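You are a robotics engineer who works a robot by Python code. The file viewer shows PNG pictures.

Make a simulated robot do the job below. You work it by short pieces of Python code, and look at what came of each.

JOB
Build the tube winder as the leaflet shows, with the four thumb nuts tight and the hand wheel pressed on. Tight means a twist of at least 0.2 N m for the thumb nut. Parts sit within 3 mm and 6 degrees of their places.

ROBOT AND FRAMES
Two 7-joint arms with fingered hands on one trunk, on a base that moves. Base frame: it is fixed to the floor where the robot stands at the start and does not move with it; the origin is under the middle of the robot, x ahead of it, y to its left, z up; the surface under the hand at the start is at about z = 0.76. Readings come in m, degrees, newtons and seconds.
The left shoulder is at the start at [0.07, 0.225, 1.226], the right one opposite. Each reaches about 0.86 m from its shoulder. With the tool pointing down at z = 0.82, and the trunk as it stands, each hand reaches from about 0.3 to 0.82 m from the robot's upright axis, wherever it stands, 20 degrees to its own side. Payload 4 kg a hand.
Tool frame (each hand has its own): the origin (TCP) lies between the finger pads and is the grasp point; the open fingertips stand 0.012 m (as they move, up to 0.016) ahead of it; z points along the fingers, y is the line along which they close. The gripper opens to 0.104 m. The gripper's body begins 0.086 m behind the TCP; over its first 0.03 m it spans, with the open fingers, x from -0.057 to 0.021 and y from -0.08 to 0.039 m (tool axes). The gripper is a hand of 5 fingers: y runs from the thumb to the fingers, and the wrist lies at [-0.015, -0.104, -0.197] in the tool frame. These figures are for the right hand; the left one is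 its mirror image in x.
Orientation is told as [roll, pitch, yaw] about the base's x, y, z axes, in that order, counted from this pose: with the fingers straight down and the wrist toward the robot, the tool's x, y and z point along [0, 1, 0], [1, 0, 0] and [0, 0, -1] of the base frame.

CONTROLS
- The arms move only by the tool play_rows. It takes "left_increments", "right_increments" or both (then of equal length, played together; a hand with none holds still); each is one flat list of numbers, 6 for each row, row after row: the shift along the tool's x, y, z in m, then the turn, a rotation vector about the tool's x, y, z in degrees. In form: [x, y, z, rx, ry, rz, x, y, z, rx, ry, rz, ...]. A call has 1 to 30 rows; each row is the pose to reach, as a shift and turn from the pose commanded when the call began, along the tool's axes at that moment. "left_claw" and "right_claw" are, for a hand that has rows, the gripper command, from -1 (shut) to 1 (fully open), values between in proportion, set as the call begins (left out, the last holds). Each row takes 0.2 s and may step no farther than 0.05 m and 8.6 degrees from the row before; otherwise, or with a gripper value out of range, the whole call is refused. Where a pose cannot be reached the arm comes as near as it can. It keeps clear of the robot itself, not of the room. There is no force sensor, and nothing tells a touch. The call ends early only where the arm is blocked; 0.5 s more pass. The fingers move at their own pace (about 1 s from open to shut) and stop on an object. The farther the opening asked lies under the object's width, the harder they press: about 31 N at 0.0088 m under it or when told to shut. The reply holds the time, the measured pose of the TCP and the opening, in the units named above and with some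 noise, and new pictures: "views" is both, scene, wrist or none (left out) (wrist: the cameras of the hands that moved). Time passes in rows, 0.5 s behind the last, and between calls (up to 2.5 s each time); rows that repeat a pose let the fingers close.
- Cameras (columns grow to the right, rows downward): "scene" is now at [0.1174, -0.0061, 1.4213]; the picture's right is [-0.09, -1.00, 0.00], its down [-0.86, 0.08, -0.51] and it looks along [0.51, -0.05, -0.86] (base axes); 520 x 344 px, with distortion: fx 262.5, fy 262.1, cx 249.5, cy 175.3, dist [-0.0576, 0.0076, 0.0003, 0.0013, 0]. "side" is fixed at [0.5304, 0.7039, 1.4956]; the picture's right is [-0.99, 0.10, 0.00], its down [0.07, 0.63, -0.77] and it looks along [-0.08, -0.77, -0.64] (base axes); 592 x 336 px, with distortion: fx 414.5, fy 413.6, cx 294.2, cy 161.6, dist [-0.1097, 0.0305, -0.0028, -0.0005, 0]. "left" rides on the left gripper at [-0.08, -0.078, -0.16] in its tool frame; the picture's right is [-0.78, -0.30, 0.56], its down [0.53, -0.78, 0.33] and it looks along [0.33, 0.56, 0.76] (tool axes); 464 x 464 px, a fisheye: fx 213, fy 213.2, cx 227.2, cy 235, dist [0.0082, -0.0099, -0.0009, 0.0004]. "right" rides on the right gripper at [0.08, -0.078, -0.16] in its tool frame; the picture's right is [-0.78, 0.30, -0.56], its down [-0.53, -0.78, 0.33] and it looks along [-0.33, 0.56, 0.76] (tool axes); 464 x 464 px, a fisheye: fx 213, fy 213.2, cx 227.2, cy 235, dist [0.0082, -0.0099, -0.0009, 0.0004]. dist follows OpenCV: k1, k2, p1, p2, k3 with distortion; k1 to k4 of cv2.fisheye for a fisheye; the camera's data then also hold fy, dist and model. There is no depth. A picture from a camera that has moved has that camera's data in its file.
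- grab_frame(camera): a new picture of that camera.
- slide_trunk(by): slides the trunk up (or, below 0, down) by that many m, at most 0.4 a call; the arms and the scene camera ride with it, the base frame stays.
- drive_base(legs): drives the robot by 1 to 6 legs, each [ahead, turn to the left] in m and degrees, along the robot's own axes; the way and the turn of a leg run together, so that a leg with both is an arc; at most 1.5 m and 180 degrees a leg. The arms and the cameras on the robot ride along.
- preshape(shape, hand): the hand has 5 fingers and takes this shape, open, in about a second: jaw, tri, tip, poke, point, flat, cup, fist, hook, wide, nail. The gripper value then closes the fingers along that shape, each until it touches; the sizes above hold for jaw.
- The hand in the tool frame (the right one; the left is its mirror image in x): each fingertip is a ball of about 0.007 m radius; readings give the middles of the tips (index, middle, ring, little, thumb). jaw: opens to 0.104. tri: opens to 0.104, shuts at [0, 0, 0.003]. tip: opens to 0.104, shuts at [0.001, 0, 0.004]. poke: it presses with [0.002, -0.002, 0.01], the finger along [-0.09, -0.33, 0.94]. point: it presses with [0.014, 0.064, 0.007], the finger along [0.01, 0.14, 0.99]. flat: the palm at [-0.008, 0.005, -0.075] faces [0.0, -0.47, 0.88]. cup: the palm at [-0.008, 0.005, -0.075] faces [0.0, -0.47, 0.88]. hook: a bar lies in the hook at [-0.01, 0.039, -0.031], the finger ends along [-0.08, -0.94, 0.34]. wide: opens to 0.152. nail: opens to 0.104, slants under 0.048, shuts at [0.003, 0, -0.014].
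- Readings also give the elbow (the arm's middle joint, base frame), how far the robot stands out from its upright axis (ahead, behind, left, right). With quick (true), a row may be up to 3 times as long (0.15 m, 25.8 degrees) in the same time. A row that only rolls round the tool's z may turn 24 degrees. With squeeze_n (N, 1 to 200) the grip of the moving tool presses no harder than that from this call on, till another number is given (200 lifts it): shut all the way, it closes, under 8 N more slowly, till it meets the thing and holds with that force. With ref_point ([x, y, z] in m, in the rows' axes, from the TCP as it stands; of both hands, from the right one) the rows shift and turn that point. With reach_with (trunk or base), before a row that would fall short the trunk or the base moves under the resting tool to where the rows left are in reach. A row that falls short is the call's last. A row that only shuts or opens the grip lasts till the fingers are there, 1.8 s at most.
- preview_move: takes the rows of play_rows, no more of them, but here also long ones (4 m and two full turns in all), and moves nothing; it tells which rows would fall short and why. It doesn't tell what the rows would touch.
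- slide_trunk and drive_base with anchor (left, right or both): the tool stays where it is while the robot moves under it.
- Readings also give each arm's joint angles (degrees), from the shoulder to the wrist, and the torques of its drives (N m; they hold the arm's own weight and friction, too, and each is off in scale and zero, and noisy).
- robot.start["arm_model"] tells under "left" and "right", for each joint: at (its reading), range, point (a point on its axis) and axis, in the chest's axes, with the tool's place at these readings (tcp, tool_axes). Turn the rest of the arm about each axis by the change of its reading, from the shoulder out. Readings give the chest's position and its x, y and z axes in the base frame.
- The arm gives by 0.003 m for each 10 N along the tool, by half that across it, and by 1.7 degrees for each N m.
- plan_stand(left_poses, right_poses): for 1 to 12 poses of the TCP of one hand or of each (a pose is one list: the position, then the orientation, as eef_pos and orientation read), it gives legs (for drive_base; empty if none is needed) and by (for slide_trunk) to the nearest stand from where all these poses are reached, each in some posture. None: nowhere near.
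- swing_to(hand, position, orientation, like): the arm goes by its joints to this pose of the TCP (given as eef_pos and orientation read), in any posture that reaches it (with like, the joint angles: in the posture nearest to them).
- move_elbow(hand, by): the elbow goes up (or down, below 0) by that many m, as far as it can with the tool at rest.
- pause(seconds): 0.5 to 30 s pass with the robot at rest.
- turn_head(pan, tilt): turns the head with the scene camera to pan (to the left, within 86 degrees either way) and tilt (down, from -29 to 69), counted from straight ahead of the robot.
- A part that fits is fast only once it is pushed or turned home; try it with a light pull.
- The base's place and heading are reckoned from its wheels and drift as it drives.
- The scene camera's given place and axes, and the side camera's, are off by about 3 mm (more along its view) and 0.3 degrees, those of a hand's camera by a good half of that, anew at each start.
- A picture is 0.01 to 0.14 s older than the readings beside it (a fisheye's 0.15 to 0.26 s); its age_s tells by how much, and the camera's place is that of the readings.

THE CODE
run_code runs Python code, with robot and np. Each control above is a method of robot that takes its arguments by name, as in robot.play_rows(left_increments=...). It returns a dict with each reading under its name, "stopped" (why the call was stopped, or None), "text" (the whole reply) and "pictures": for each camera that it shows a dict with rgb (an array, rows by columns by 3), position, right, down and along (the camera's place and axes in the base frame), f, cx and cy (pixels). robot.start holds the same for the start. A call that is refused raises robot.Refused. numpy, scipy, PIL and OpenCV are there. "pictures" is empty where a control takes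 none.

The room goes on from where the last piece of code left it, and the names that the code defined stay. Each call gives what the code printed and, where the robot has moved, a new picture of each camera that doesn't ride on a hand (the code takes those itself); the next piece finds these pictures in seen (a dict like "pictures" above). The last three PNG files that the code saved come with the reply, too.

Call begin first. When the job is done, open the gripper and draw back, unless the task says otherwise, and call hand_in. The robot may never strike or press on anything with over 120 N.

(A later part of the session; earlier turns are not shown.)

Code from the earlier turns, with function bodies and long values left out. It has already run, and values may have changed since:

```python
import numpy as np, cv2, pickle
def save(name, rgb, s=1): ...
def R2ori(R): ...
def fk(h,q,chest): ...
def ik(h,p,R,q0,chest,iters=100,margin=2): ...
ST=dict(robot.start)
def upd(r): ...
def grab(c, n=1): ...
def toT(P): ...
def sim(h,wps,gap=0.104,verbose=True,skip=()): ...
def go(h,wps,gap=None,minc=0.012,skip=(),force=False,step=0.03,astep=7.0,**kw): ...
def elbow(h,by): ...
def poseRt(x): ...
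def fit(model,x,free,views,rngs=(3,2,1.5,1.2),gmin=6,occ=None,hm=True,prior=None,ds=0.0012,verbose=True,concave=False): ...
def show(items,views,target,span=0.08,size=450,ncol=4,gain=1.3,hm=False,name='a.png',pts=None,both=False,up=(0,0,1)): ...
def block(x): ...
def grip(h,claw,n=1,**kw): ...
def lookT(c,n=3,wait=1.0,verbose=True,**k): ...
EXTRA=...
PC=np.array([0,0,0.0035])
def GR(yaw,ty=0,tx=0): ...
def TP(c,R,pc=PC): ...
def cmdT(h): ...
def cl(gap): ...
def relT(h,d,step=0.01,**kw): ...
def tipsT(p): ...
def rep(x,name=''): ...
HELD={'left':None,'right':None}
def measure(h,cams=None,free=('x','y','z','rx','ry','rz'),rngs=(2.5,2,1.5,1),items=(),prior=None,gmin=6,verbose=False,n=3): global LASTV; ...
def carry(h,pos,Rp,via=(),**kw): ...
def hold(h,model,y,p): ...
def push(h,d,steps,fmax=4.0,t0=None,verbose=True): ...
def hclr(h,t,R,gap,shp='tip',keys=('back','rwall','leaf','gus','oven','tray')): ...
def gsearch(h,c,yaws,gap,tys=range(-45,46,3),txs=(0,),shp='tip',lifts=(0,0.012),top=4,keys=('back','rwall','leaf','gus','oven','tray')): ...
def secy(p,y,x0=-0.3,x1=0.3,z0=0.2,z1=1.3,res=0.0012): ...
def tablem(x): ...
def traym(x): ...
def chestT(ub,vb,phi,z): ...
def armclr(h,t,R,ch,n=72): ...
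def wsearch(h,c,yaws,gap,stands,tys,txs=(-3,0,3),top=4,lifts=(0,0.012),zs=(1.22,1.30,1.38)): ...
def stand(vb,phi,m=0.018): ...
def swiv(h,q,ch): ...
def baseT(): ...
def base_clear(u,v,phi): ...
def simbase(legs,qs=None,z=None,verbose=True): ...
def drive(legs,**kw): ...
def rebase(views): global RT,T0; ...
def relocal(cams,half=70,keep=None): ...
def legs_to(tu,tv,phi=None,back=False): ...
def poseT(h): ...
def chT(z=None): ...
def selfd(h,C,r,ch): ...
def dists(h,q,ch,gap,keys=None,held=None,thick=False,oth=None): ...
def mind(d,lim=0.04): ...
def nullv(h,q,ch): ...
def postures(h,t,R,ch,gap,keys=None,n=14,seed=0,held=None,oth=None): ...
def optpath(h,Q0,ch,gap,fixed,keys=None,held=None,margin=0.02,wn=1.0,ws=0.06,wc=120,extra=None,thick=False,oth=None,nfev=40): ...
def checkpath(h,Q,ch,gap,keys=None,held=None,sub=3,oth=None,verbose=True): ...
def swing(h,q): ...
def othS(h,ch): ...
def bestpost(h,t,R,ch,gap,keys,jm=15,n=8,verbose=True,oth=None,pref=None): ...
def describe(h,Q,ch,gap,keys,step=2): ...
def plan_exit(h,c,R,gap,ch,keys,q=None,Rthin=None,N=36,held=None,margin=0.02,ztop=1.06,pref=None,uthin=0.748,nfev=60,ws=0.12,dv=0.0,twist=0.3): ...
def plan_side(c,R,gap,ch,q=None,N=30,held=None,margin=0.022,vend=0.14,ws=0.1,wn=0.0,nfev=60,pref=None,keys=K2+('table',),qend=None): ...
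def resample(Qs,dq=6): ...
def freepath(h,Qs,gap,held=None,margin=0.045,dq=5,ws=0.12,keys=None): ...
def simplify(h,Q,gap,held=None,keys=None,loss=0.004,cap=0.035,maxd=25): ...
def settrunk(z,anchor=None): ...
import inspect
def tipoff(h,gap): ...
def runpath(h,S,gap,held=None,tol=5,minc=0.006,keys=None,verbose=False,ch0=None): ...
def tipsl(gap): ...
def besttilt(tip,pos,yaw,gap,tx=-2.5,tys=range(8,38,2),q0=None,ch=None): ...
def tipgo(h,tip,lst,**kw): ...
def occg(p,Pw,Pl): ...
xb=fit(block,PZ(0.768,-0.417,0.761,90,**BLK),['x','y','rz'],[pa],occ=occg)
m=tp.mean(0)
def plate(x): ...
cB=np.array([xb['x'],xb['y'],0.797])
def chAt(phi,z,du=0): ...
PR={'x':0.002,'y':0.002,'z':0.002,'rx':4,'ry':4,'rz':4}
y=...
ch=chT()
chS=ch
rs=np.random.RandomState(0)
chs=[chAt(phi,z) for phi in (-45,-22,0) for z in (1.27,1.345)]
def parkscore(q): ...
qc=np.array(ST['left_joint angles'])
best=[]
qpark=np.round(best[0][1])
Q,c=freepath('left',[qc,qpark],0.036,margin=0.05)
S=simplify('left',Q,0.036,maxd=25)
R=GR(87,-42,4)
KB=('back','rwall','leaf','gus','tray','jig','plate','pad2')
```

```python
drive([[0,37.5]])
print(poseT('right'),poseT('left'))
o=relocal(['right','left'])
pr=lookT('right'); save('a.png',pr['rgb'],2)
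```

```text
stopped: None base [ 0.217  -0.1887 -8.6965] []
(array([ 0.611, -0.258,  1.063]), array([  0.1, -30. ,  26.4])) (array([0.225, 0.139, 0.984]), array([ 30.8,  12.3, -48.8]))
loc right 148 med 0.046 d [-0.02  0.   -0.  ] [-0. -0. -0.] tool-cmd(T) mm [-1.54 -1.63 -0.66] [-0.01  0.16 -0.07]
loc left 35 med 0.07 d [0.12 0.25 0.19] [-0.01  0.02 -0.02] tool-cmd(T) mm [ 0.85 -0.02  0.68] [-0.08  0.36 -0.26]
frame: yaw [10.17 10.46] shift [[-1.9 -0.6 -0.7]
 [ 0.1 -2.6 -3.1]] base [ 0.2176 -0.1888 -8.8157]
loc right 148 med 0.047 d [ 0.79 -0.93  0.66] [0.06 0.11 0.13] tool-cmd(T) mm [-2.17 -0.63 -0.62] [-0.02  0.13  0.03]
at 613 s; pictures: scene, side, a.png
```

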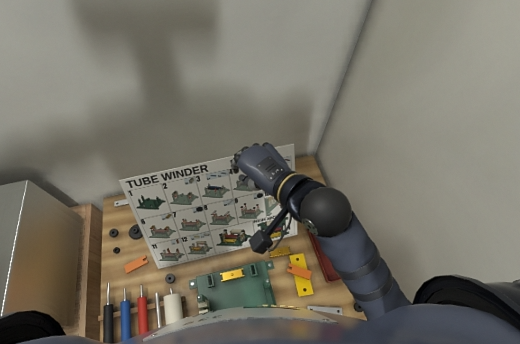

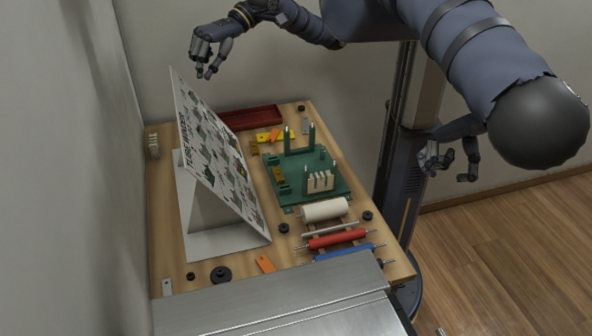

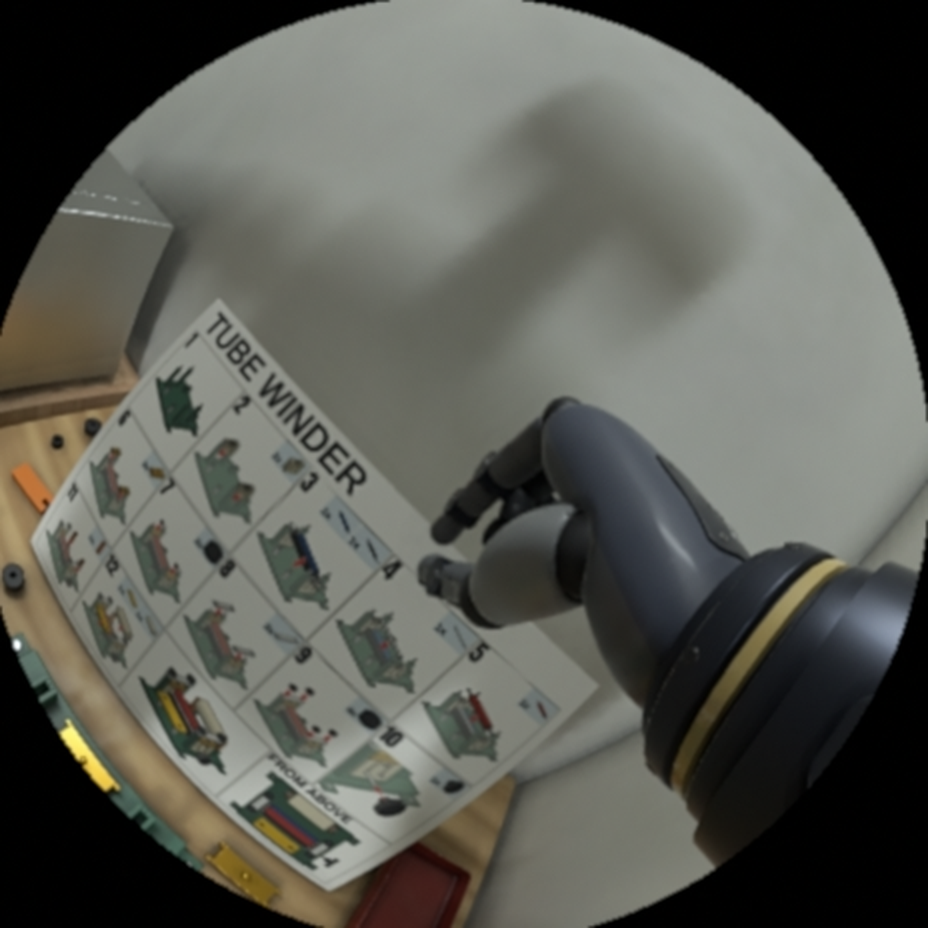

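```python
ch=chT(); chS=ch; print(ch[0]); gapB=0.08
RB=GR(87,-42,4); cB=np.array([xb['x'],xb['y'],0.797])
qB,e=ik('right',cB-RB@PC,RB,[12,6,-6,76,50,-55,-118],ch,margin=8); print(np.round(qB),e,mind(dists('right',qB,ch,gapB)))
wp=[((0.768,-0.418,0.83),RB),((0.74,-0.455,0.85),RB),((0.66,-0.47,0.87),GR(80,-45,10)),((0.55,-0.45,0.90),GR(70,-45,6)),((0.53,-0.36,0.98),GR(45,-30,10))]
Qs=[]; q=qB
for c,R in wp:
    q,e=ik('right',np.array(c)-R@PC,R,q,ch,margin=8); Qs.append(q); print(np.round(q),round(e,4),mind(dists('right',q,ch,gapB)))
Qs.append(np.array(ST['right_joint angles']))
Q,c=freepath('right',Qs[::-1],gapB,margin=0.028)
S=simplify('right',Q,gapB,maxd=18); describe('right',S,ch,gapB,None,1)
```

```text
[ 0.2173 -0.1904  1.3467]
[  13.    6.   -7.   68.   54.  -52. -128.] 2.6681305884708053e-05 {'back': 22, 'rwall': 31, 'table': 25, 'leaf': 33, 'gus': 31, 'blockB': 2}
[  12.    8.   -7.   76.   52.  -56. -122.] 0.0 {'back': 24, 'rwall': 25, 'leaf': 28, 'blockB': 15}
[   8.   13.   -4.   84.   55.  -61. -121.] 0.0 {'rwall': -12, 'leaf': 34, 'blockB': 34}
[  -9.   14.   -1.  106.   45.  -57. -111.] 0.0 {'rwall': 7, 'leaf': -5}
[ -32.    8.    4.  126.   40.  -51. -105.] 0.0001 {'leaf': 29}
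[-25. -15. -21. 136. -20. -78. -62.] 0.0264 {'self': -24}
path clearance mm {'back': (24, 36), 'rwall': (14, 28), 'leaf': (12, 28), 'gus': (24, 13), 'tray': (21, 26), 'blockB': (15, 36), 'self': (33, 0)}
0 [ -8.  13. -31. 139.   5. -57.   3.] [ 0.611 -0.26   1.064] [  0. -30.  26.] ball [ 0.448 -0.357  1.182] {}
1 [-12.  14. -28. 135.   8. -61. -12.] [ 0.595 -0.29   1.002] [ -9. -19.  35.] ball [ 0.451 -0.369  1.154] {}
2 [-16.  14. -24. 132.  11. -65. -26.] [ 0.571 -0.32   0.954] [-15.  -9.  43.] ball [ 0.448 -0.383  1.13 ] {}
3 [-19.  14. -20. 129.  14. -68. -41.] [ 0.546 -0.357  0.91 ] [-19.   2.  50.] ball [ 0.446 -0.401  1.105] {}
4 [-21.  15. -15. 125.  16. -71. -55.] [ 0.526 -0.4    0.874] [-20.  12.  58.] ball [ 0.446 -0.426  1.081] {}
5 [-22.  15.  -9. 121.  17. -73. -70.] [ 0.516 -0.449  0.847] [-21.  20.  66.] ball [ 0.45  -0.456  1.061] {}
6 [-19.  15.  -5. 118.  19. -73. -81.] [ 0.531 -0.487  0.842] [-24.  24.  70.] ball [ 0.463 -0.482  1.055] {}
7 [-15.  14.  -4. 113.  21. -72. -91.] [ 0.568 -0.502  0.84 ] [-28.  26.  76.] ball [ 0.488 -0.497  1.049] {'rwall': 17, 'leaf': 16, 'tray': 21}
8 [  -3.   11.   -3.  101.   26.  -65. -100.] [ 0.669 -0.5    0.853] [-37.  22.  76.] ball [ 0.555 -0.509  1.045] {'rwall': 17, 'leaf': 16}
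9 [   8.    9.   -6.   86.   42.  -59. -114.] [ 0.746 -0.443  0.85 ] [-42.  10.  84.] ball [ 0.618 -0.504  1.023] {}
10 [  12.    8.   -7.   76.   52.  -56. -122.] [ 0.766 -0.418  0.833] [-42.   4.  87.] ball [ 0.64  -0.504  0.996] {'blockB': 15}
at 613 s; pictures: none, as the robot has not moved
```

```python
Q,c=freepath('right',[Q[i] for i in range(0,len(Q),3)]+[Q[-1]],0.04,margin=0.03)
S=simplify('right',Q,0.04,maxd=14,loss=0.002); describe('right',S,ch,0.04,None,1); SB=list(S)
if c>0.012:
    grip('right',cl(0.04),2)
    runpath('right',S[:-1],0.04,verbose=True,ch0=chS)
    pa=lookT('right')
    xb2_=fit(block,xb,['x','y','rz'],[pa],rngs=(4,3,2,1.2))
    show([(block,xb2_)],[pa],[0.77,-0.415,0.79],0.14,600,2,gain=1.6,both=True); save('b.png',pa['rgb'],2)
```

```text
path clearance mm {'back': (23, 36), 'rwall': (24, 14), 'leaf': (22, 13), 'gus': (25, 6), 'tray': (27, 15), 'blockB': (13, 36), 'self': (33, 0)}
0 [ -8.  13. -31. 139.   5. -57.   3.] [ 0.611 -0.26   1.064] [  0. -30.  26.] ball [ 0.448 -0.357  1.182] {}
1 [-14.  14. -25. 133.   8. -61. -11.] [ 0.589 -0.311  0.974] [ -8. -15.  31.] ball [ 0.451 -0.378  1.137] {}
2 [-20.  15. -19. 128.  10. -64. -25.] [ 0.547 -0.367  0.898] [-13.  -1.  36.] ball [ 0.444 -0.406  1.093] {}
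3 [-23.  15. -11. 121.  11. -67. -39.] [ 0.516 -0.441  0.842] [-16.  12.  39.] ball [ 0.443 -0.448  1.054] {}
4 [-22.  15.  -9. 119.  11. -67. -42.] [ 0.52  -0.464  0.836] [-18.  14.  40.] ball [ 0.448 -0.462  1.048] {}
5 [-21.  15.  -7. 117.  12. -66. -45.] [ 0.531 -0.482  0.834] [-20.  15.  40.] ball [ 0.457 -0.473  1.045] {}
6 [-13.  13.  -4. 109.  15. -63. -59.] [ 0.589 -0.513  0.834] [-26.  15.  45.] ball [ 0.499 -0.499  1.038] {}
7 [ -7.  12.  -3. 104.  18. -61. -69.] [ 0.635 -0.512  0.837] [-30.  14.  51.] ball [ 0.532 -0.505  1.035] {}
8 [ -0.  10.  -4.  97.  25. -59. -82.] [ 0.686 -0.491  0.84 ] [-33.  11.  61.] ball [ 0.57  -0.504  1.031] {}
9 [  5.   9.  -5.  90.  34. -58. -95.] [ 0.723 -0.463  0.844] [-36.   8.  70.] ball [ 0.599 -0.503  1.026] {}
10 [   9.    8.   -6.   84.   43.  -57. -108.] [ 0.752 -0.438  0.848] [-40.   6.  79.] ball [ 0.624 -0.503  1.019] {}
11 [  12.    8.   -7.   76.   52.  -56. -122.] [ 0.766 -0.418  0.833] [-42.   4.  87.] ball [ 0.64  -0.504  0.996] {'blockB': 13}
right pos [ 0.6475 -0.1466  1.063 ] ori [  0.1 -30.   36.6] err mm [0.  0.1 0.1] deg [0. 0. 0.] gap 0.0373 q [-8.3, 13.2, -31.2, 138.6, 5.4, -57.3, 2.6] elb [0.2914, -0.4392, 1.0221] t 614.5
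  dt 1.5 chest 1.3466 elbow mm 6 err [-0.7  0.4 -1.2] {'rwall': 24}
  dt 1.0 chest 1.3448 elbow mm 7 err [-1.5 -0.4 -0.9] {}
  dt 1.1 chest 1.3473 elbow mm 4 err [-1.3 -0.5 -1. ] {'leaf': 24}
  dt 0.8 chest 1.3471 elbow mm 9 err [ 1.  -0.3  0.7] {'rwall': 15}
  dt 0.6 chest 1.3467 elbow mm 11 err [0.3 0.7 0. ] {'rwall': 13, 'leaf': 24}
  dt 1.0 chest 1.3454 elbow mm 6 err [ 0.7 -0.6  1.3] {'rwall': 19}
  dt 0.9 chest 1.3463 elbow mm 16 err [ 1.  -0.6  0.7] {'rwall': 14, 'leaf': 24}
  dt 1.1 chest 1.3459 elbow mm 14 err [-0.   0.4  2.2] {'rwall': 19, 'leaf': 24}
  dt 1.5 chest 1.3456 elbow mm 14 err [ 0.1  0.3 -1.3] {'rwall': 22}
  dt 0.9 chest 1.3455 elbow mm 17 err [-0.6  0.6 -1.9] {'rwall': 19, 'leaf': 24}
right at [ 0.752 -0.438  0.848] [-39.6   5.7  79.3] q [9.4, 11.5, -10.0, 84.2, 45.0, -54.4, -104.7] chest 1.3455 {'rwall': 19, 'leaf': 24, 'blockB': 27}
loc right 16 med 0.122 d [-2.53  0.19  0.41] [-0.1   0.14  0.11] tool-cmd(T) mm [-2.15  1.02 -1.09] [-0.05  0.14  0.01]
fit n 610 med 0.25 x=767.97(0.21) y=-413.19(0.09) rz=88.22(0.36)
at 626 s; pictures: scene, side, a.png, b.png
```

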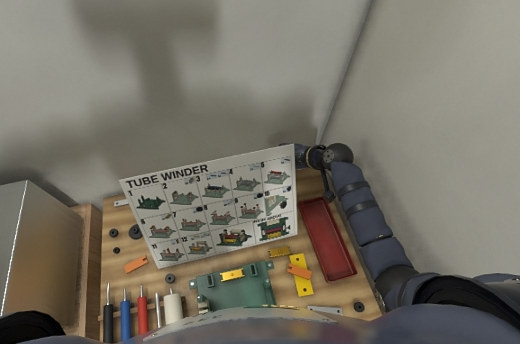

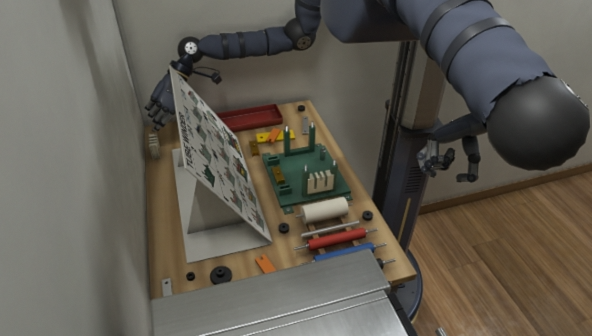

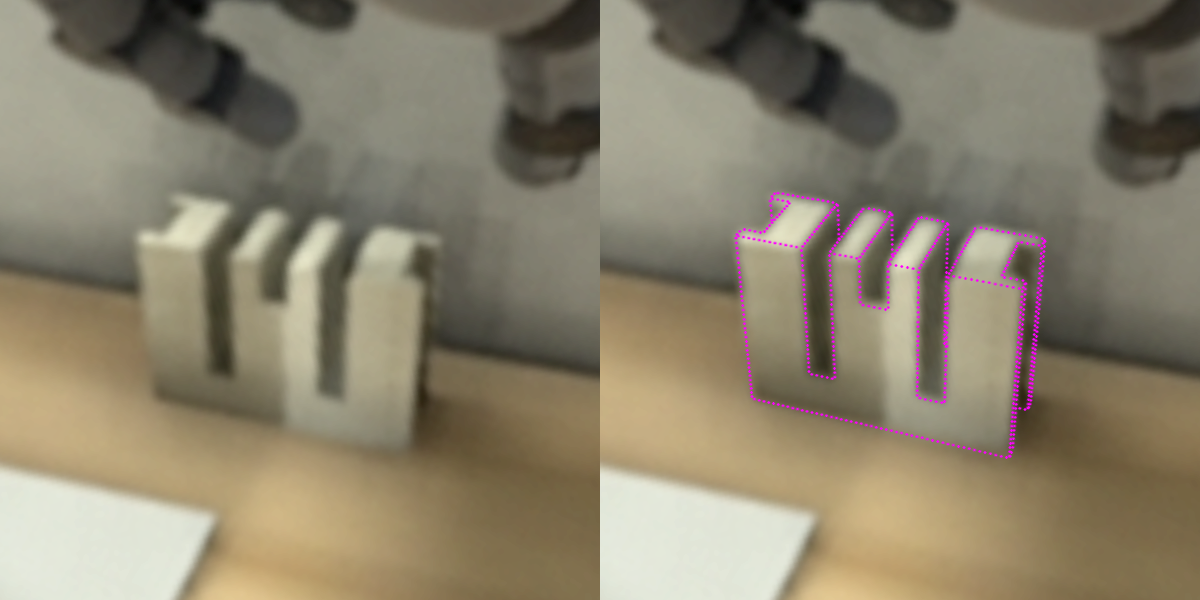

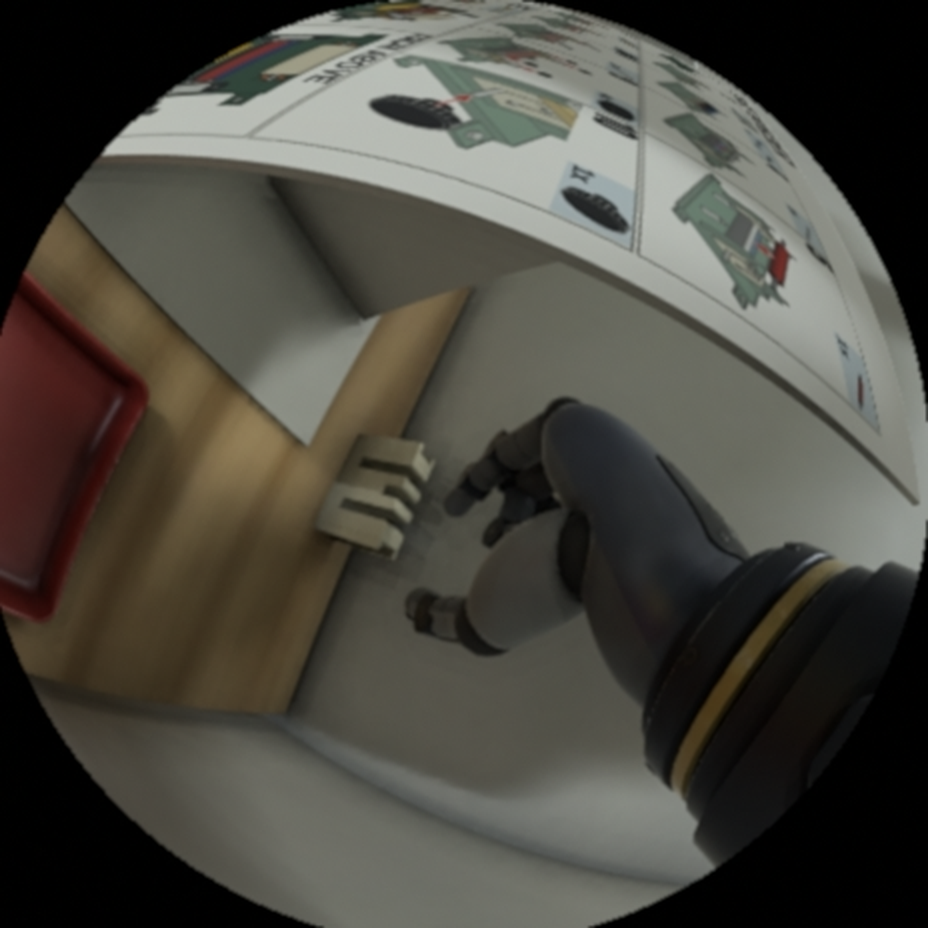

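```python
xb=xb2_; cB=np.array([xb['x']+0.001,xb['y'],0.798]); RB=GR(xb['rz'],-37,2)
wp=[TP(cB+[-0.004,-0.008,0.04],GR(86,-39,4)),TP(cB+[0,0,0.025],RB),TP(cB,RB)]
print(sim('right',wp,0.08))
go('right',wp[:1],gap=0.08,step=0.008,astep=2.5,claw=cl(0.08),minc=0.008)
go('right',wp[1:2],gap=0.08,step=0.008,astep=2.5,minc=0.005)
p=lookT('right'); tp=tipsT(p)[[0,4]]; print(np.round(tp*1000,1),np.round(tp.mean(0)*1000,1))
xx=fit(block,xb,['x','y','rz'],[p]); show([(block,xx)],[p],[0.77,-0.415,0.80],0.14,600,2,gain=1.6,both=True,pts=list(tp))
```

```text
sim right q [  17.   10.  -13.   66.   59.  -54. -122.] emax 0.0 {'back': 0.018, 'rwall': 0.012, 'table': 0.028, 'leaf': 0.028, 'gus': 0.036, 'tray': 0.078, 'blockB': 0.003} elbow [ 0.4366 -0.4251  1.0397]
(array([  16.6884,   10.4969,  -12.6793,   66.1204,   58.926 ,  -54.415 , -121.7032]), np.float64(2.028012594019674e-05), {'back': 0.018, 'rwall': 0.012, 'table': 0.028, 'oven': 0.59, 'cab': 0.564, 'leaf': 0.028, 'gus': 0.036, 'jig': 0.213, 'rolls': 0.398, 'tray': 0.078, 'blockB': 0.003, 'pad1': 0.276, 'pad2': 0.16, 'plate': 0.165, 'arm': 0.31})
right pos [ 0.826  -0.2795  0.8389] ori [-39.    3.9  96.1] err mm [ 1.1 -0.4 -1.8] deg [ 0.1  0.  -0.2] gap 0.0811 q [13.7, 12.7, -13.1, 77.7, 53.4, -55.5, -112.4] elb [0.4191, -0.4371, 1.0381] t 627.1
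  near: {'back': 0.021, 'rwall': 0.009, 'leaf': 0.028, 'blockB': 0.021}
right pos [ 0.8278 -0.2713  0.8257] ori [-37.    2.   98.4] err mm [ 0.3 -0.7 -0.1] deg [ 0.   0.  -0.1] gap 0.0811 q [16.3, 11.9, -13.6, 71.4, 57.6, -56.4, -116.5] elb [0.4344, -0.4344, 1.0415] t 628.3
  near: {'back': 0.017, 'rwall': 0.012, 'leaf': 0.036, 'blockB': 0.012}
loc right 0 med 0 d [0. 0. 0.] [0. 0. 0.] tool-cmd(T) mm [ 1.11  1.44 -0.16] [-0.02  0.03 -0.09]
[[ 771.8 -365.   820.1]
 [ 768.5 -460.   825. ]] [ 770.2 -412.5  822.6]
fit n 594 med 0.29 x=772.20(0.20) y=-411.98(0.11) rz=88.83(0.35)
at 629 s; pictures: scene, side, a.png
```

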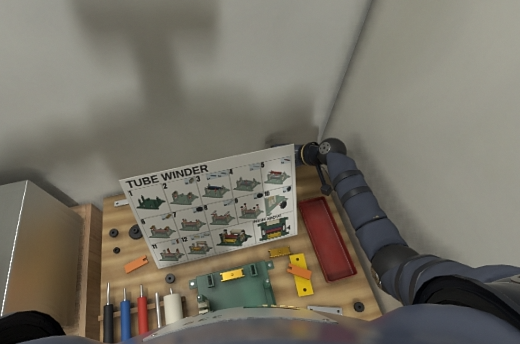

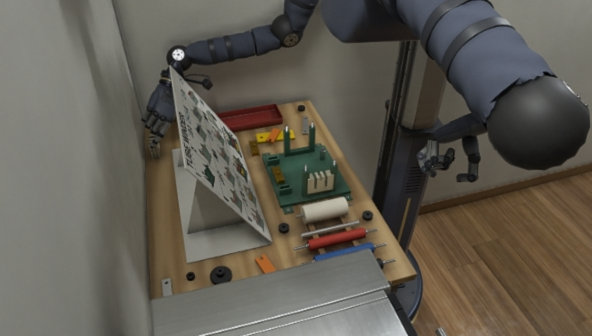

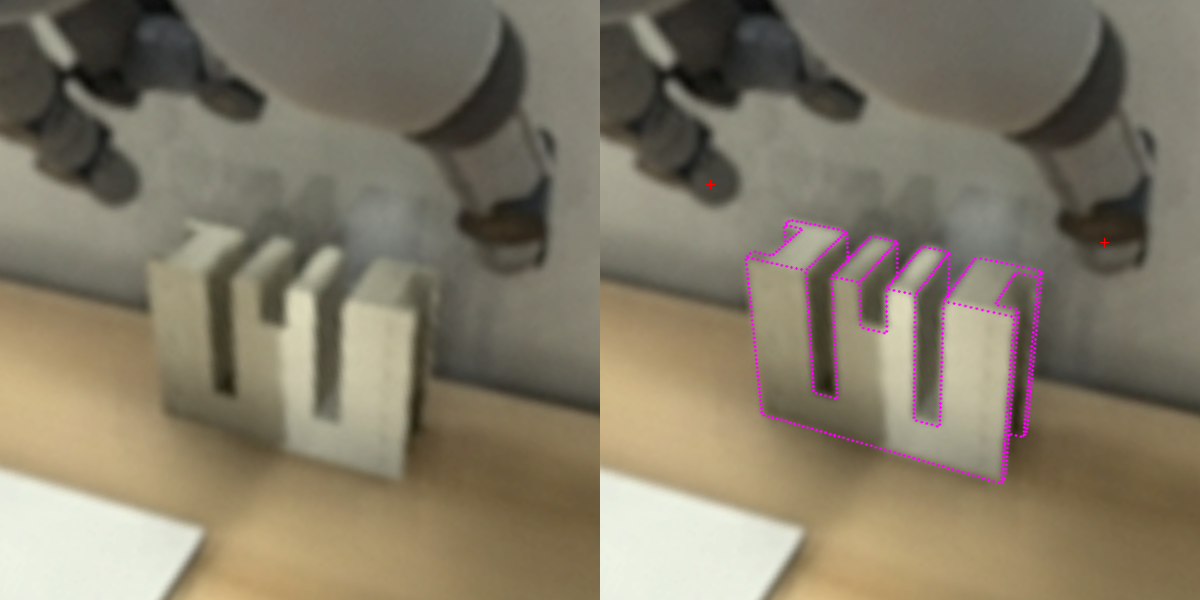

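```python
cB=np.array([0.771,-0.4136,0.798]); RB=GR(88.5,-37,1)
go('right',[TP(cB,RB)],gap=0.08,step=0.006,minc=0.001)
grip('right',-1,1,squeeze_n=5); grip('right',-1,2,squeeze_n=12)
relT('right',[-0.002,0,0.015],step=0.005,minc=0.004,skip=('blockB',))
EXTRA.pop('blockB',None)
p=lookT('right'); tp=tipsT(p)[[0,4]]; m=tp.mean(0); print(np.round(tp*1000,1),ST['right_finger_gap'])
y=fit(block,dict(xb,x=m[0],y=m[1],z=0.776),['x','y','z','rx','ry','rz'],[p],prior=PR,rngs=(4,3,2,1.2))
show([(block,y)],[p],m,0.14,600,2,gain=1.6,both=True,pts=list(tp))
```

```text
right pos [ 0.8291 -0.2701  0.8012] ori [-37.1   1.   98.9] err mm [-0.5  0.6  0.4] deg [ 0.  -0.1  0.1] gap 0.0811 q [18.0, 12.8, -16.7, 64.3, 63.9, -52.1, -122.0] elb [0.4426, -0.4383, 1.0434] t 631.2
  near: {'back': 0.016, 'rwall': 0.005, 'table': 0.028, 'gus': 0.039, 'blockB': 0.005}
right pos [ 0.8292 -0.2702  0.8012] ori [-37.1   1.   98.9] err mm [-0.4  0.5  0.4] deg [ 0.  -0.1  0.1] gap 0.054 q [18.0, 12.8, -16.7, 64.3, 63.9, -52.1, -122.0] elb [0.4426, -0.4383, 1.0434] t 633.1
right pos [ 0.8291 -0.2702  0.8012] ori [-37.1   1.   98.9] err mm [-0.5  0.5  0.4] deg [ 0.  -0.1  0.1] gap 0.0508 q [18.0, 12.8, -16.7, 64.3, 63.9, -52.1, -122.0] elb [0.4426, -0.4383, 1.0434] t 634.0
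NOT MOVED: clearance {'rwall': 0.0} ik err 4.494035234247476e-06 [  17.   14.  -17.   69.   62.  -54. -118.]
Traceback (most recent call last):
  File "code146", line 4, in <module>
    relT('right',[-0.002,0,0.015],step=0.005,minc=0.004,skip=('blockB',))
    ~~~~^^^^^^^^^^^^^^^^^^^^^^^^^^^^^^^^^^^^^^^^^^^^^^^^^^^^^^^^^^^^^^^^^
  File "code9", line 10, in go
    print('NOT MOVED: clearance',bad,'ik err',e,np.round(q)); raise RuntimeError('unsafe')
                                                              ^^^^^^^^^^^^^^^^^^^^^^^^^^^^
RuntimeError: unsafe
at 634 s; pictures: scene, side
```

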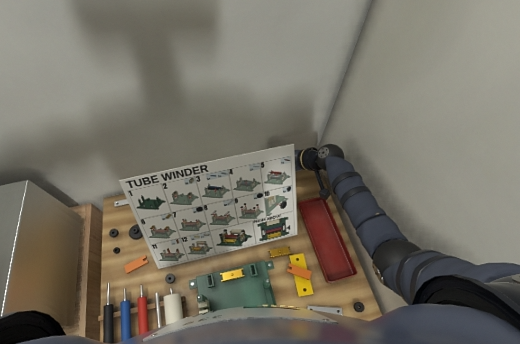

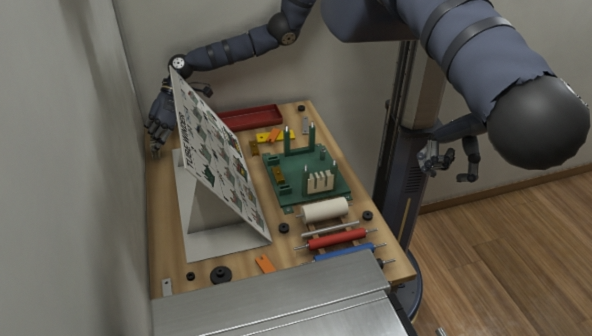

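```python
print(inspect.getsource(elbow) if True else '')
ch=chT(); t,R=cmdT('right'); q=np.array(ST['right_joint angles']); 
for sg in (1,-1):
    qq=q.copy(); nv=nullv('right',qq,ch)*sg
    for k in range(8):
        n2=nullv('right',qq,ch); nv=n2*np.sign(n2@nv); qq,e=ik('right',t,R,qq+nv*7,ch)
        if k%2: print(sg,np.round(qq),np.round(fk('right',qq,ch)[2][3],4),mind(dists('right',qq,ch,0.05,('rwall','leaf'))))
print(np.round(fk('right',q,ch)[2][3],4))
```

```text
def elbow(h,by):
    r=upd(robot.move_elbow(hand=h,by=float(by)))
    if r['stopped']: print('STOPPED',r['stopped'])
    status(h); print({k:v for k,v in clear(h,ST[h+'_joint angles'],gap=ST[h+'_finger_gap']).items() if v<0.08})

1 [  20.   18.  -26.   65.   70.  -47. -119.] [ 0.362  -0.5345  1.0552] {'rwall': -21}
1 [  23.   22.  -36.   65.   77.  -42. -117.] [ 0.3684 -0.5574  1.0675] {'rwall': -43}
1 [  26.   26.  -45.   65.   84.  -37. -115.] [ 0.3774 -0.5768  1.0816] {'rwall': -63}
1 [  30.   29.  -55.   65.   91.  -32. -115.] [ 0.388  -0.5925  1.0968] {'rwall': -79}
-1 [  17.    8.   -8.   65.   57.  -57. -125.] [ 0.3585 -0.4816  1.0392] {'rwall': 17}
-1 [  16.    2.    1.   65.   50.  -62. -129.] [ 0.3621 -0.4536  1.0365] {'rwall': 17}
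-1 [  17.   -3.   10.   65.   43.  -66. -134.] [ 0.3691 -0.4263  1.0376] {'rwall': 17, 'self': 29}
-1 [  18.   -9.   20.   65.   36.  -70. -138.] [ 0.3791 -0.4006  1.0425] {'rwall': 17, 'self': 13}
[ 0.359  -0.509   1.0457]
at 634 s; pictures: none, as the robot has not moved
```

```python
elbow('right',-0.008)
relT('right',[-0.002,0.001,0.015],step=0.005,minc=0.004,skip=('blockB',))
EXTRA.pop('blockB',None)
p=lookT('right'); tp=tipsT(p)[[0,4]]; m=tp.mean(0); print(np.round(tp*1000,1),ST['right_finger_gap'])
y=fit(block,dict(xb,x=m[0],y=m[1],z=0.776),['x','y','z','rx','ry','rz'],[p],prior=PR,rngs=(4,3,2,1.2))
show([(block,y)],[p],m,0.14,600,2,gain=1.6,both=True,pts=list(tp))
```

```text
right pos [ 0.8288 -0.2697  0.8012] ori [-37.1   1.   98.9] err mm [-0.8  1.   0.4] deg [ 0.  -0.1  0.1] gap 0.0508 q [17.1, 9.5, -10.9, 64.5, 59.6, -55.4, -124.1] elb [0.4392, -0.4213, 1.0429] t 634.7
{'back': 0.017, 'rwall': 0.018, 'table': 0.028, 'leaf': 0.047, 'gus': 0.039, 'tray': 0.076, 'blockB': -0.012}
right pos [ 0.8278 -0.2709  0.8152] ori [-37.1   1.   98.9] err mm [ 0.3 -0.8 -0.6] deg [ 0.  -0.1  0.1] gap 0.0506 q [16.5, 11.4, -13.0, 69.0, 59.6, -56.0, -119.7] elb [0.4368, -0.432, 1.0381] t 635.9
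  near: {'back': 0.019, 'rwall': 0.014, 'blockB': 0.0}
loc right 0 med 0 d [0. 0. 0.] [0. 0. 0.] tool-cmd(T) mm [0.37 0.99 0.83] [ 0.01 -0.08  0.01]
[[ 771.  -377.7  813.6]
 [ 768.9 -442.1  814.6]] 0.0506
fit n 474 med 0.31 x=772.30(0.49) y=-409.61(0.36) z=777.88(0.34) rx=-2.81(0.38) ry=-2.67(0.48) rz=88.06(0.48)
at 637 s; pictures: scene, side, a.png
```

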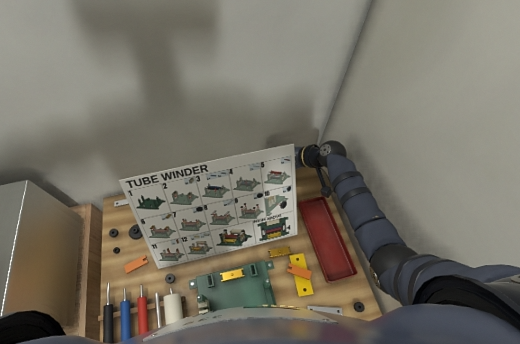

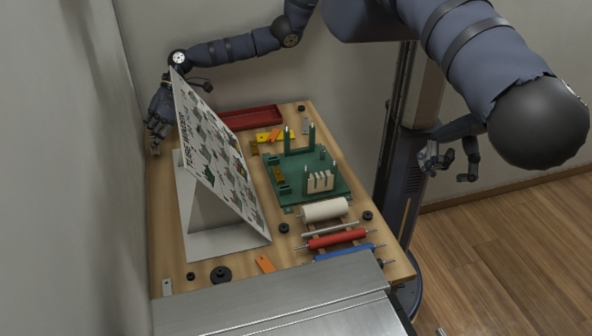

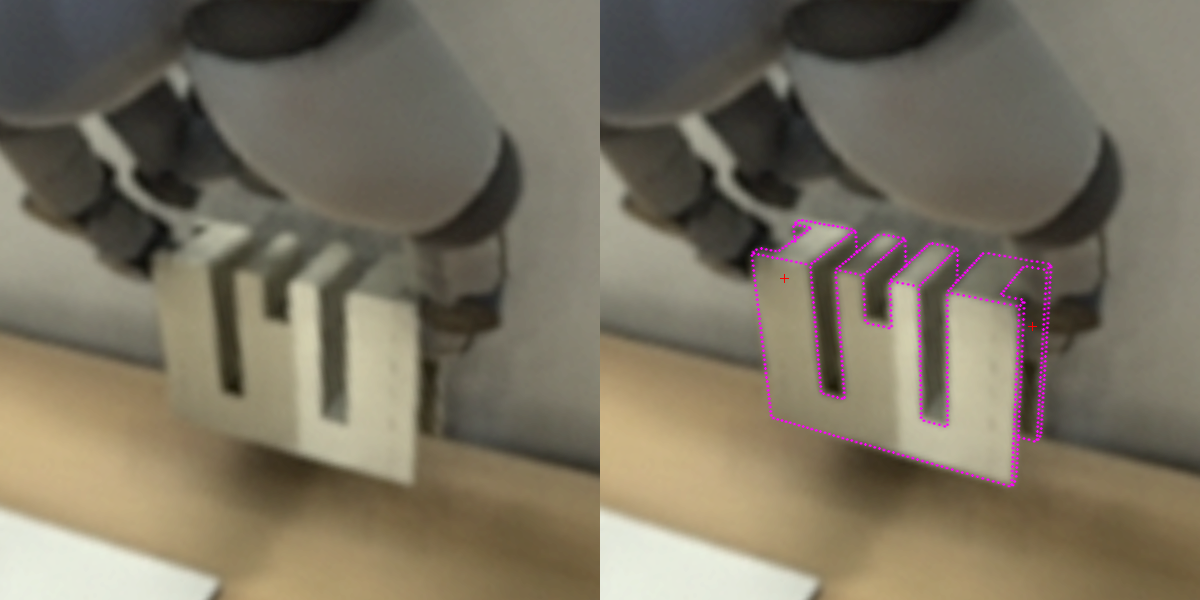

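```python
hold('right',block,y,p); gapH=0.051; ch=chT(); chS=ch; o=othS('right',ch)
q0=np.array(ST['right_joint angles']); t,R=cmdT('right')
q1,_=ik('right',t+[-0.004,-0.004,0.02],R,q0+[0,-5,9,0,-7,-4,-4],ch)
Q=resample([q1]+SB[::-1][1:-3]+[SB[2]],4)
def extra(q,i,N): return np.r_[300*max(-0.472-fk('right',q,ch)[2][3][1],0),]
qe,_=ik('right',np.array([0.50,-0.37,0.93]),GR(50,-15,0),SB[2],ch,margin=8); print(np.round(qe),mind(dists('right',qe,ch,gapH,held=HELD['right'])))
Q[-1]=qe
Q=optpath('right',Q,ch,gapH,[0,-1],None,HELD['right'],0.03,wn=0,ws=0.1,wc=40,oth=o,nfev=40,extra=extra)
c=checkpath('right',Q,ch,gapH,None,HELD['right'],oth=o)
S=simplify('right',Q,gapH,held=HELD['right'],maxd=12,loss=0.002)
for q in S:
    pp,RR,pts,_=fk('right',q,ch); print(np.round(q),np.round(pp,3),np.round(R2ori(RR)),np.round(pts[3],3),mind(dists('right',q,ch,gapH,held=HELD['right']),0.025))
```

```text
[-26.  21. -16. 136.  21. -66. -38.] {'rwall': -5}
path clearance mm {'back': (22, 0), 'rwall': (-5, 27), 'table': (32, 3), 'leaf': (20, 16), 'gus': (37, 1), 'tray': (28, 18)}
[  15.    7.   -4.   74.   53.  -64. -120.] [ 0.763 -0.416  0.836] [-37.   1.  88.] [ 0.347 -0.476  1.034] {'back': 22, 'rwall': 14}
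[  11.    7.   -5.   79.   45.  -63. -111.] [ 0.747 -0.424  0.834] [-34.   4.  83.] [ 0.329 -0.472  1.029] {}
[   8.    7.   -4.   85.   38.  -62. -102.] [ 0.732 -0.444  0.837] [-33.   6.  76.] [ 0.311 -0.472  1.025] {}
[  5.   8.  -3.  91.  32. -61. -92.] [ 0.716 -0.466  0.844] [-33.   9.  68.] [ 0.291 -0.472  1.022] {}
[  1.   8.  -2.  97.  25. -61. -83.] [ 0.695 -0.489  0.852] [-33.  10.  60.] [ 0.269 -0.472  1.02 ] {'rwall': 24, 'leaf': 24}
[ -4.   9.  -1. 104.  21. -62. -74.] [ 0.662 -0.507  0.859] [-32.  10.  52.] [ 0.238 -0.472  1.02 ] {'rwall': 22, 'leaf': 22}
[-12.  10.   0. 112.  18. -64. -65.] [ 0.611 -0.509  0.861] [-29.  10.  46.] [ 0.196 -0.472  1.024] {'rwall': 25, 'leaf': 24}
[-19.  11.  -1. 119.  17. -66. -57.] [ 0.558 -0.491  0.863] [-24.  10.  43.] [ 0.154 -0.472  1.034] {'leaf': 24}
[-22.  12.  -2. 122.  18. -67. -54.] [ 0.542 -0.475  0.865] [-22.  10.  43.] [ 0.141 -0.472  1.038] {}
[-24.  12.  -4. 124.  18. -67. -52.] [ 0.529 -0.455  0.869] [-19.   9.  44.] [ 0.131 -0.472  1.042] {}
[-25.  12.  -6. 127.  19. -67. -49.] [ 0.522 -0.428  0.877] [-17.   6.  45.] [ 0.125 -0.472  1.045] {'leaf': 24}
[-26.  21. -16. 136.  21. -66. -38.] [ 0.504 -0.37   0.924] [-15.  -0.  50.] [ 0.119 -0.519  1.059] {'rwall': -5}
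at 637 s; pictures: none, as the robot has not moved
```

```python
runpath('right',S[:-1],gapH,held=HELD['right'],verbose=True,ch0=chS)
y,vs,chg=measure('right',cams=['right'],verbose=True); rep(y); print(chg,ST['right_finger_gap'],ST['right_elbow'],toT(ST['right_elbow']))
show([(block,y)],vs,poseRt(y)[1]+[0,0,0.02],0.14,500,2,gain=1.4,both=True)
```

```text
dt 0.9 chest 1.3465 elbow mm 8 err [ 0.2 -0.2  0.9] {'back': 23, 'rwall': 15}
  dt 0.8 chest 1.3464 elbow mm 9 err [-1.6  0.4 -0. ] {'leaf': 24}
  dt 0.9 chest 1.3464 elbow mm 24 err [ 0.9  0.2 -0.5] {'rwall': 18}
  dt 0.9 chest 1.3461 elbow mm 14 err [ 0.2 -0.7 -0.3] {}
  dt 0.9 chest 1.3461 elbow mm 13 err [-0.1  0.  -0.9] {'rwall': 25, 'leaf': 24}
  dt 0.9 chest 1.346 elbow mm 15 err [-0.5  0.4  0.1] {'rwall': 23, 'leaf': 22}
  dt 0.9 chest 1.3469 elbow mm 10 err [ 0.  -0.1 -0. ] {'leaf': 23}
  dt 1.1 chest 1.3459 elbow mm 5 err [-0.2  0.2 -0.2] {'leaf': 24}
  dt 0.9 chest 1.3483 elbow mm 11 err [0.5 1.3 0.1] {}
  dt 0.9 chest 1.3483 elbow mm 2 err [-0.   0.2  0.1] {}
  dt 1.0 chest 1.3487 elbow mm 3 err [-0.2  0.9  0.7] {}
right at [ 0.522 -0.428  0.877] [-17.    6.3  44.8] q [-25.2, 11.5, -6.1, 126.9, 18.2, -67.3, -49.4] chest 1.3487 {'leaf': 26}
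loc right 120 med 0.041 d [-1.98 -0.38  0.26] [0.06 0.09 0.05] tool-cmd(T) mm [-1.62  0.67  0.05] [-0.11  0.04 -0.08]
fit n 518 med 0.26 x=513.37(0.39) y=-422.22(0.19) z=838.31(0.46) rx=-1.68(0.36) ry=-1.51(0.46) rz=0.24(0.37)
 at [ 513.37 -422.22  838.31] rpy [14.18  5.73 44.05]
0.0009216354115524568 0.0509 [0.2009, -0.4404, 1.046] [ 0.12   -0.4678  1.046 ]
at 648 s; pictures: scene, side, a.png
```

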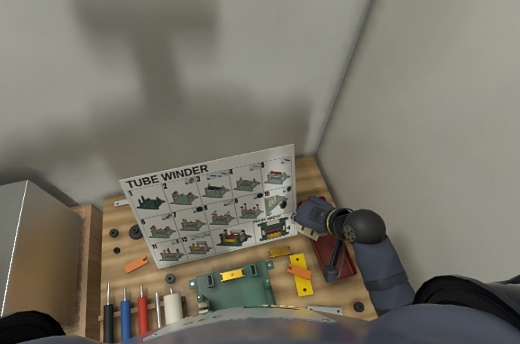

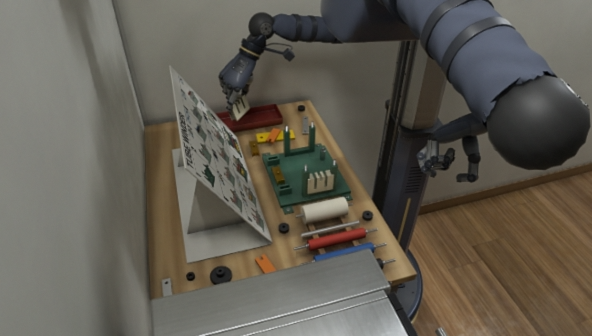

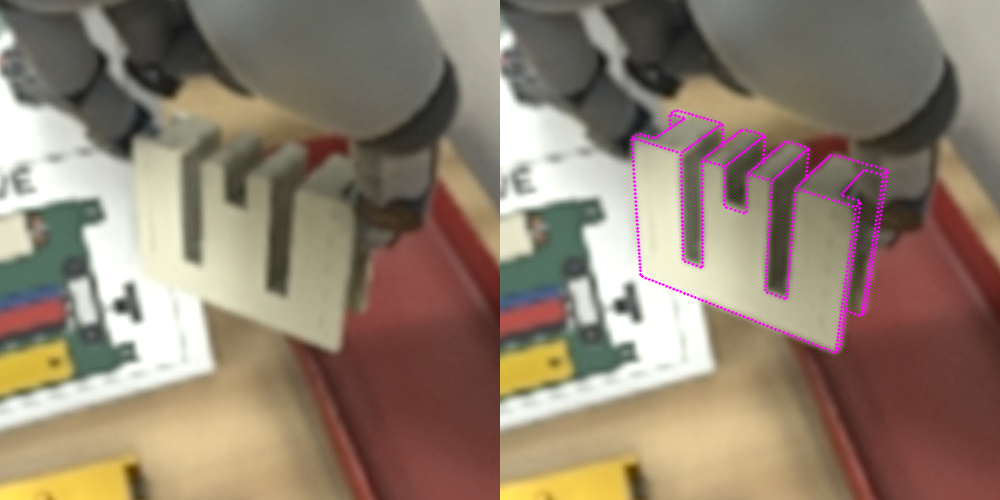

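```python
settrunk(1.43)
u0,v0,ph0=baseT(); print(u0,v0,ph0)
legs=[[0,-ph0],[-(u0-0.02),0],[0,90],[0.145,0],[0,-97]]
for i in range(1,6): simbase(legs[:i])
```

```text
left pos [0.1975 0.1754 1.0652] ori [ 30.8  12.3 -38.6] err mm [ 0.7  0.2 -0.5] deg [0. 0. 0.] gap 0.0358 q [-25.5, 77.7, -119.4, 135.0, 93.2, 97.0, -109.7] elb [0.2574, 0.3939, 1.351] t 649.6
right pos [ 0.5882 -0.3274  0.9588] ori [-17.    6.2  55.1] err mm [-0.8  1.4  0.3] deg [ 0.1 -0.  -0.1] gap 0.0509 q [-25.0, 12.3, -6.7, 127.2, 18.2, -67.5, -48.3] elb [0.2073, -0.4436, 1.1238] t 649.6
chest [0.2473, -0.1493, 1.4241] [-0.922, 0.018]
0.2176116473639613 -0.1888074728652719 -8.815717698247278
end [ 0.218 -0.189 -0.   ] {'legs': 0.067, 'r_rwall': 0.032, 'r_leaf': 0.049, 'r_gus': 0.051}
end [ 0.02  -0.189 -0.   ] {'legs': 0.067, 'r_rwall': 0.032, 'r_leaf': 0.049, 'r_gus': 0.051}
end [ 0.02  -0.189 90.   ] {'legs': 0.067, 'r_rwall': 0.028, 'r_leaf': 0.049, 'r_gus': 0.051, 'r_jig': 0.07}
end [ 0.02  -0.044 90.   ] {'legs': 0.054, 'r_rwall': 0.028, 'r_leaf': 0.049, 'r_gus': 0.051, 'r_jig': 0.07}
end [ 0.02  -0.044 -7.   ] {'legs': 0.054, 'r_rwall': 0.028, 'r_oven': 0.056, 'r_leaf': 0.049, 'r_gus': 0.051, 'r_jig': 0.069}
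at 650 s; pictures: scene, side
```

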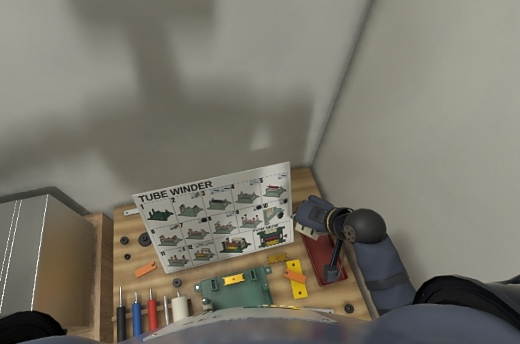

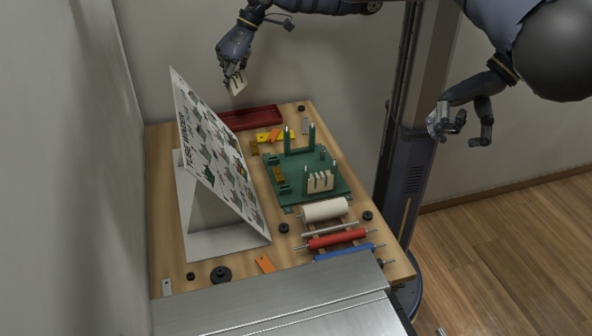

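```python
r=upd(robot.turn_head(pan=86,tilt=15)); s1=r['pictures']['scene']['rgb']
pl=grab('left')
r=upd(robot.turn_head(pan=0,tilt=58))
save('a.png',s1,2); save('b.png',pl['rgb'],2)
```

```text
at 654 s; pictures: scene, side, a.png, b.png
```

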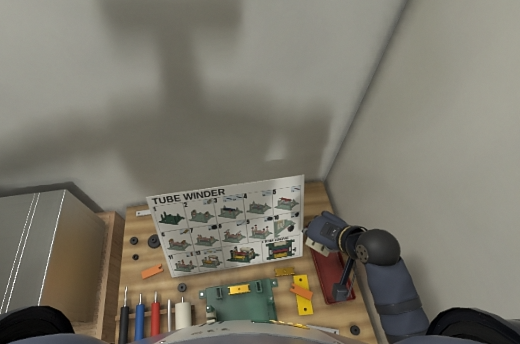

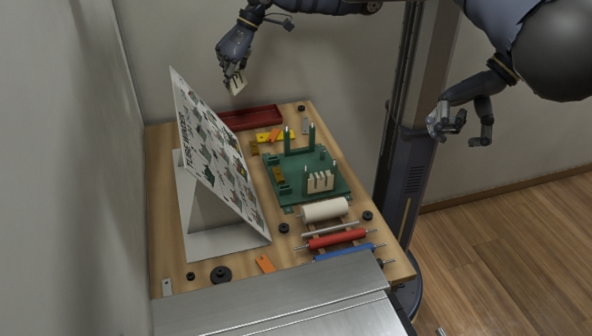

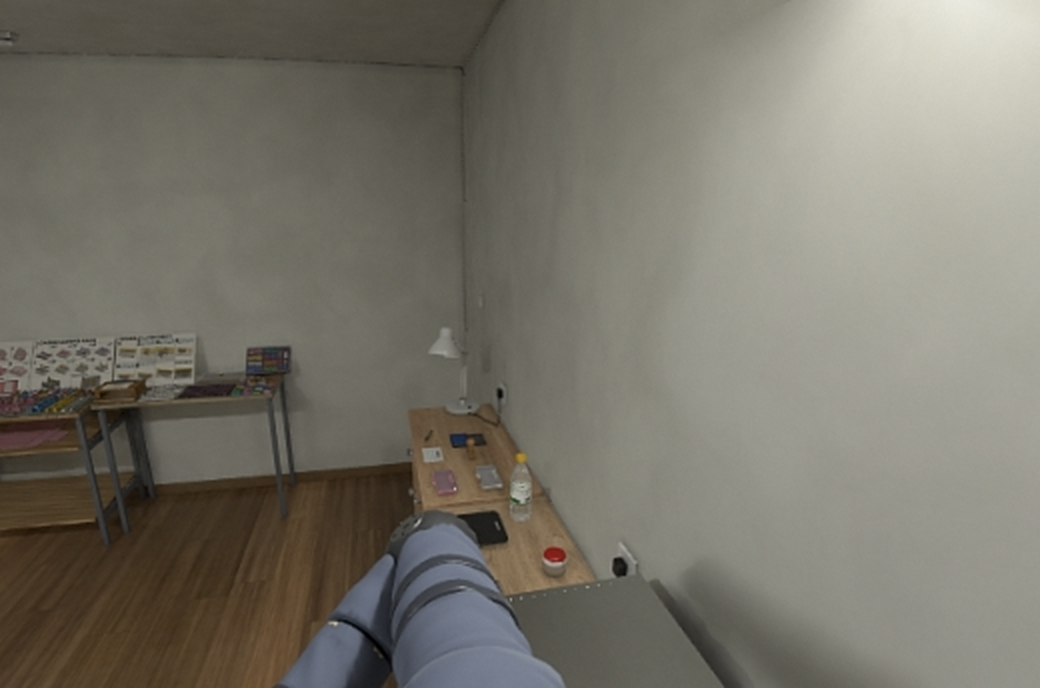

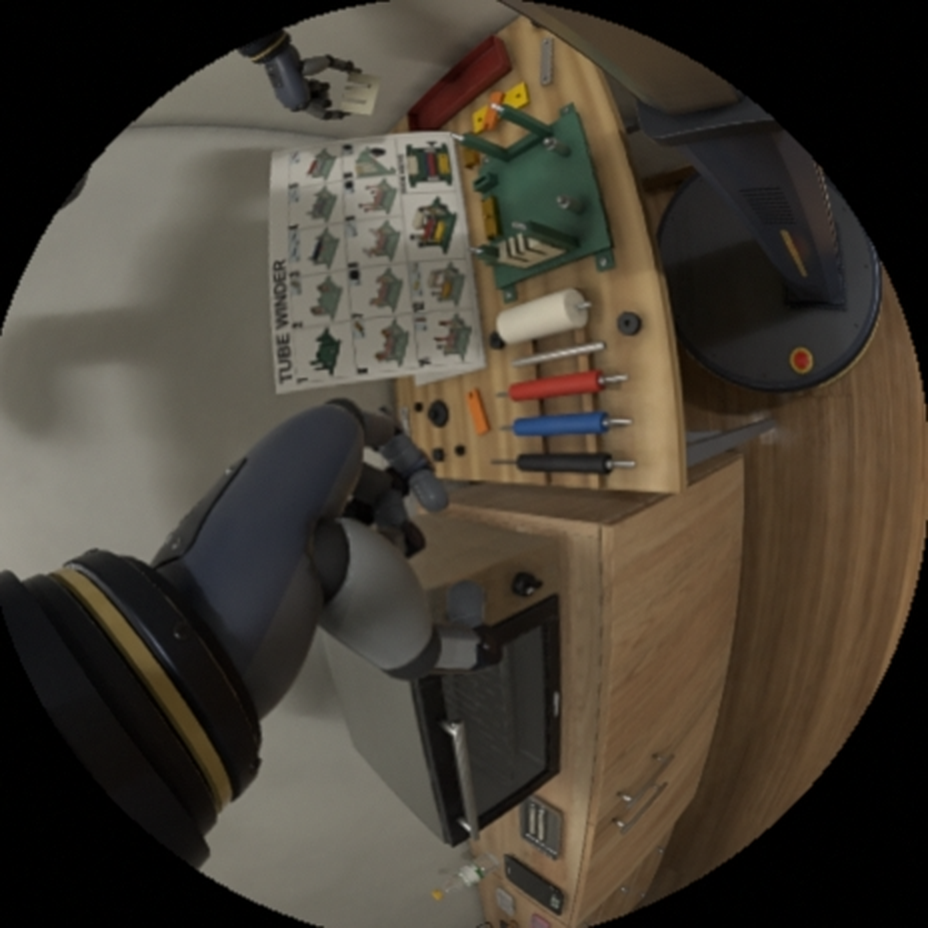

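```python
drive(legs[:2])
u0,v0,ph0=baseT()
l2=[[0,90-ph0],[-0.044-v0,0],[0,-97]]; simbase(l2)
drive(l2)
o=relocal(['right','left']); print(ST['right_finger_gap'],poseT('right'),poseT('left'))
```

```text
stopped: None base [ 0.0226 -0.1962  0.0843] []
end [ 0.023 -0.044 -7.   ] {'legs': 0.052, 'r_rwall': 0.02, 'r_oven': 0.054, 'r_jig': 0.07}
stopped: None base [ 0.0196 -0.039  -5.6157] []
loc right 74 med 0.056 d [0.11 0.06 0.18] [-0.01  0.02 -0.01] tool-cmd(T) mm [ 2.14  2.84 -0.58] [0.08 0.   1.04]
loc left 0 med 0 d [0. 0. 0.] [0. 0. 0.] tool-cmd(T) mm [ 0.94 -0.23  0.69] [-0.15 -0.02  0.09]
frame: yaw [9.3] shift [[1.  4.5 0. ]] base [ 0.0174 -0.0444 -4.6994]
0.0507 (array([ 0.339, -0.257,  0.958]), array([-17.1,   6.3,  49. ])) (array([0.003, 0.286, 1.064]), array([ 30.8,  12.5, -44.7]))
at 669 s; pictures: scene, side
```

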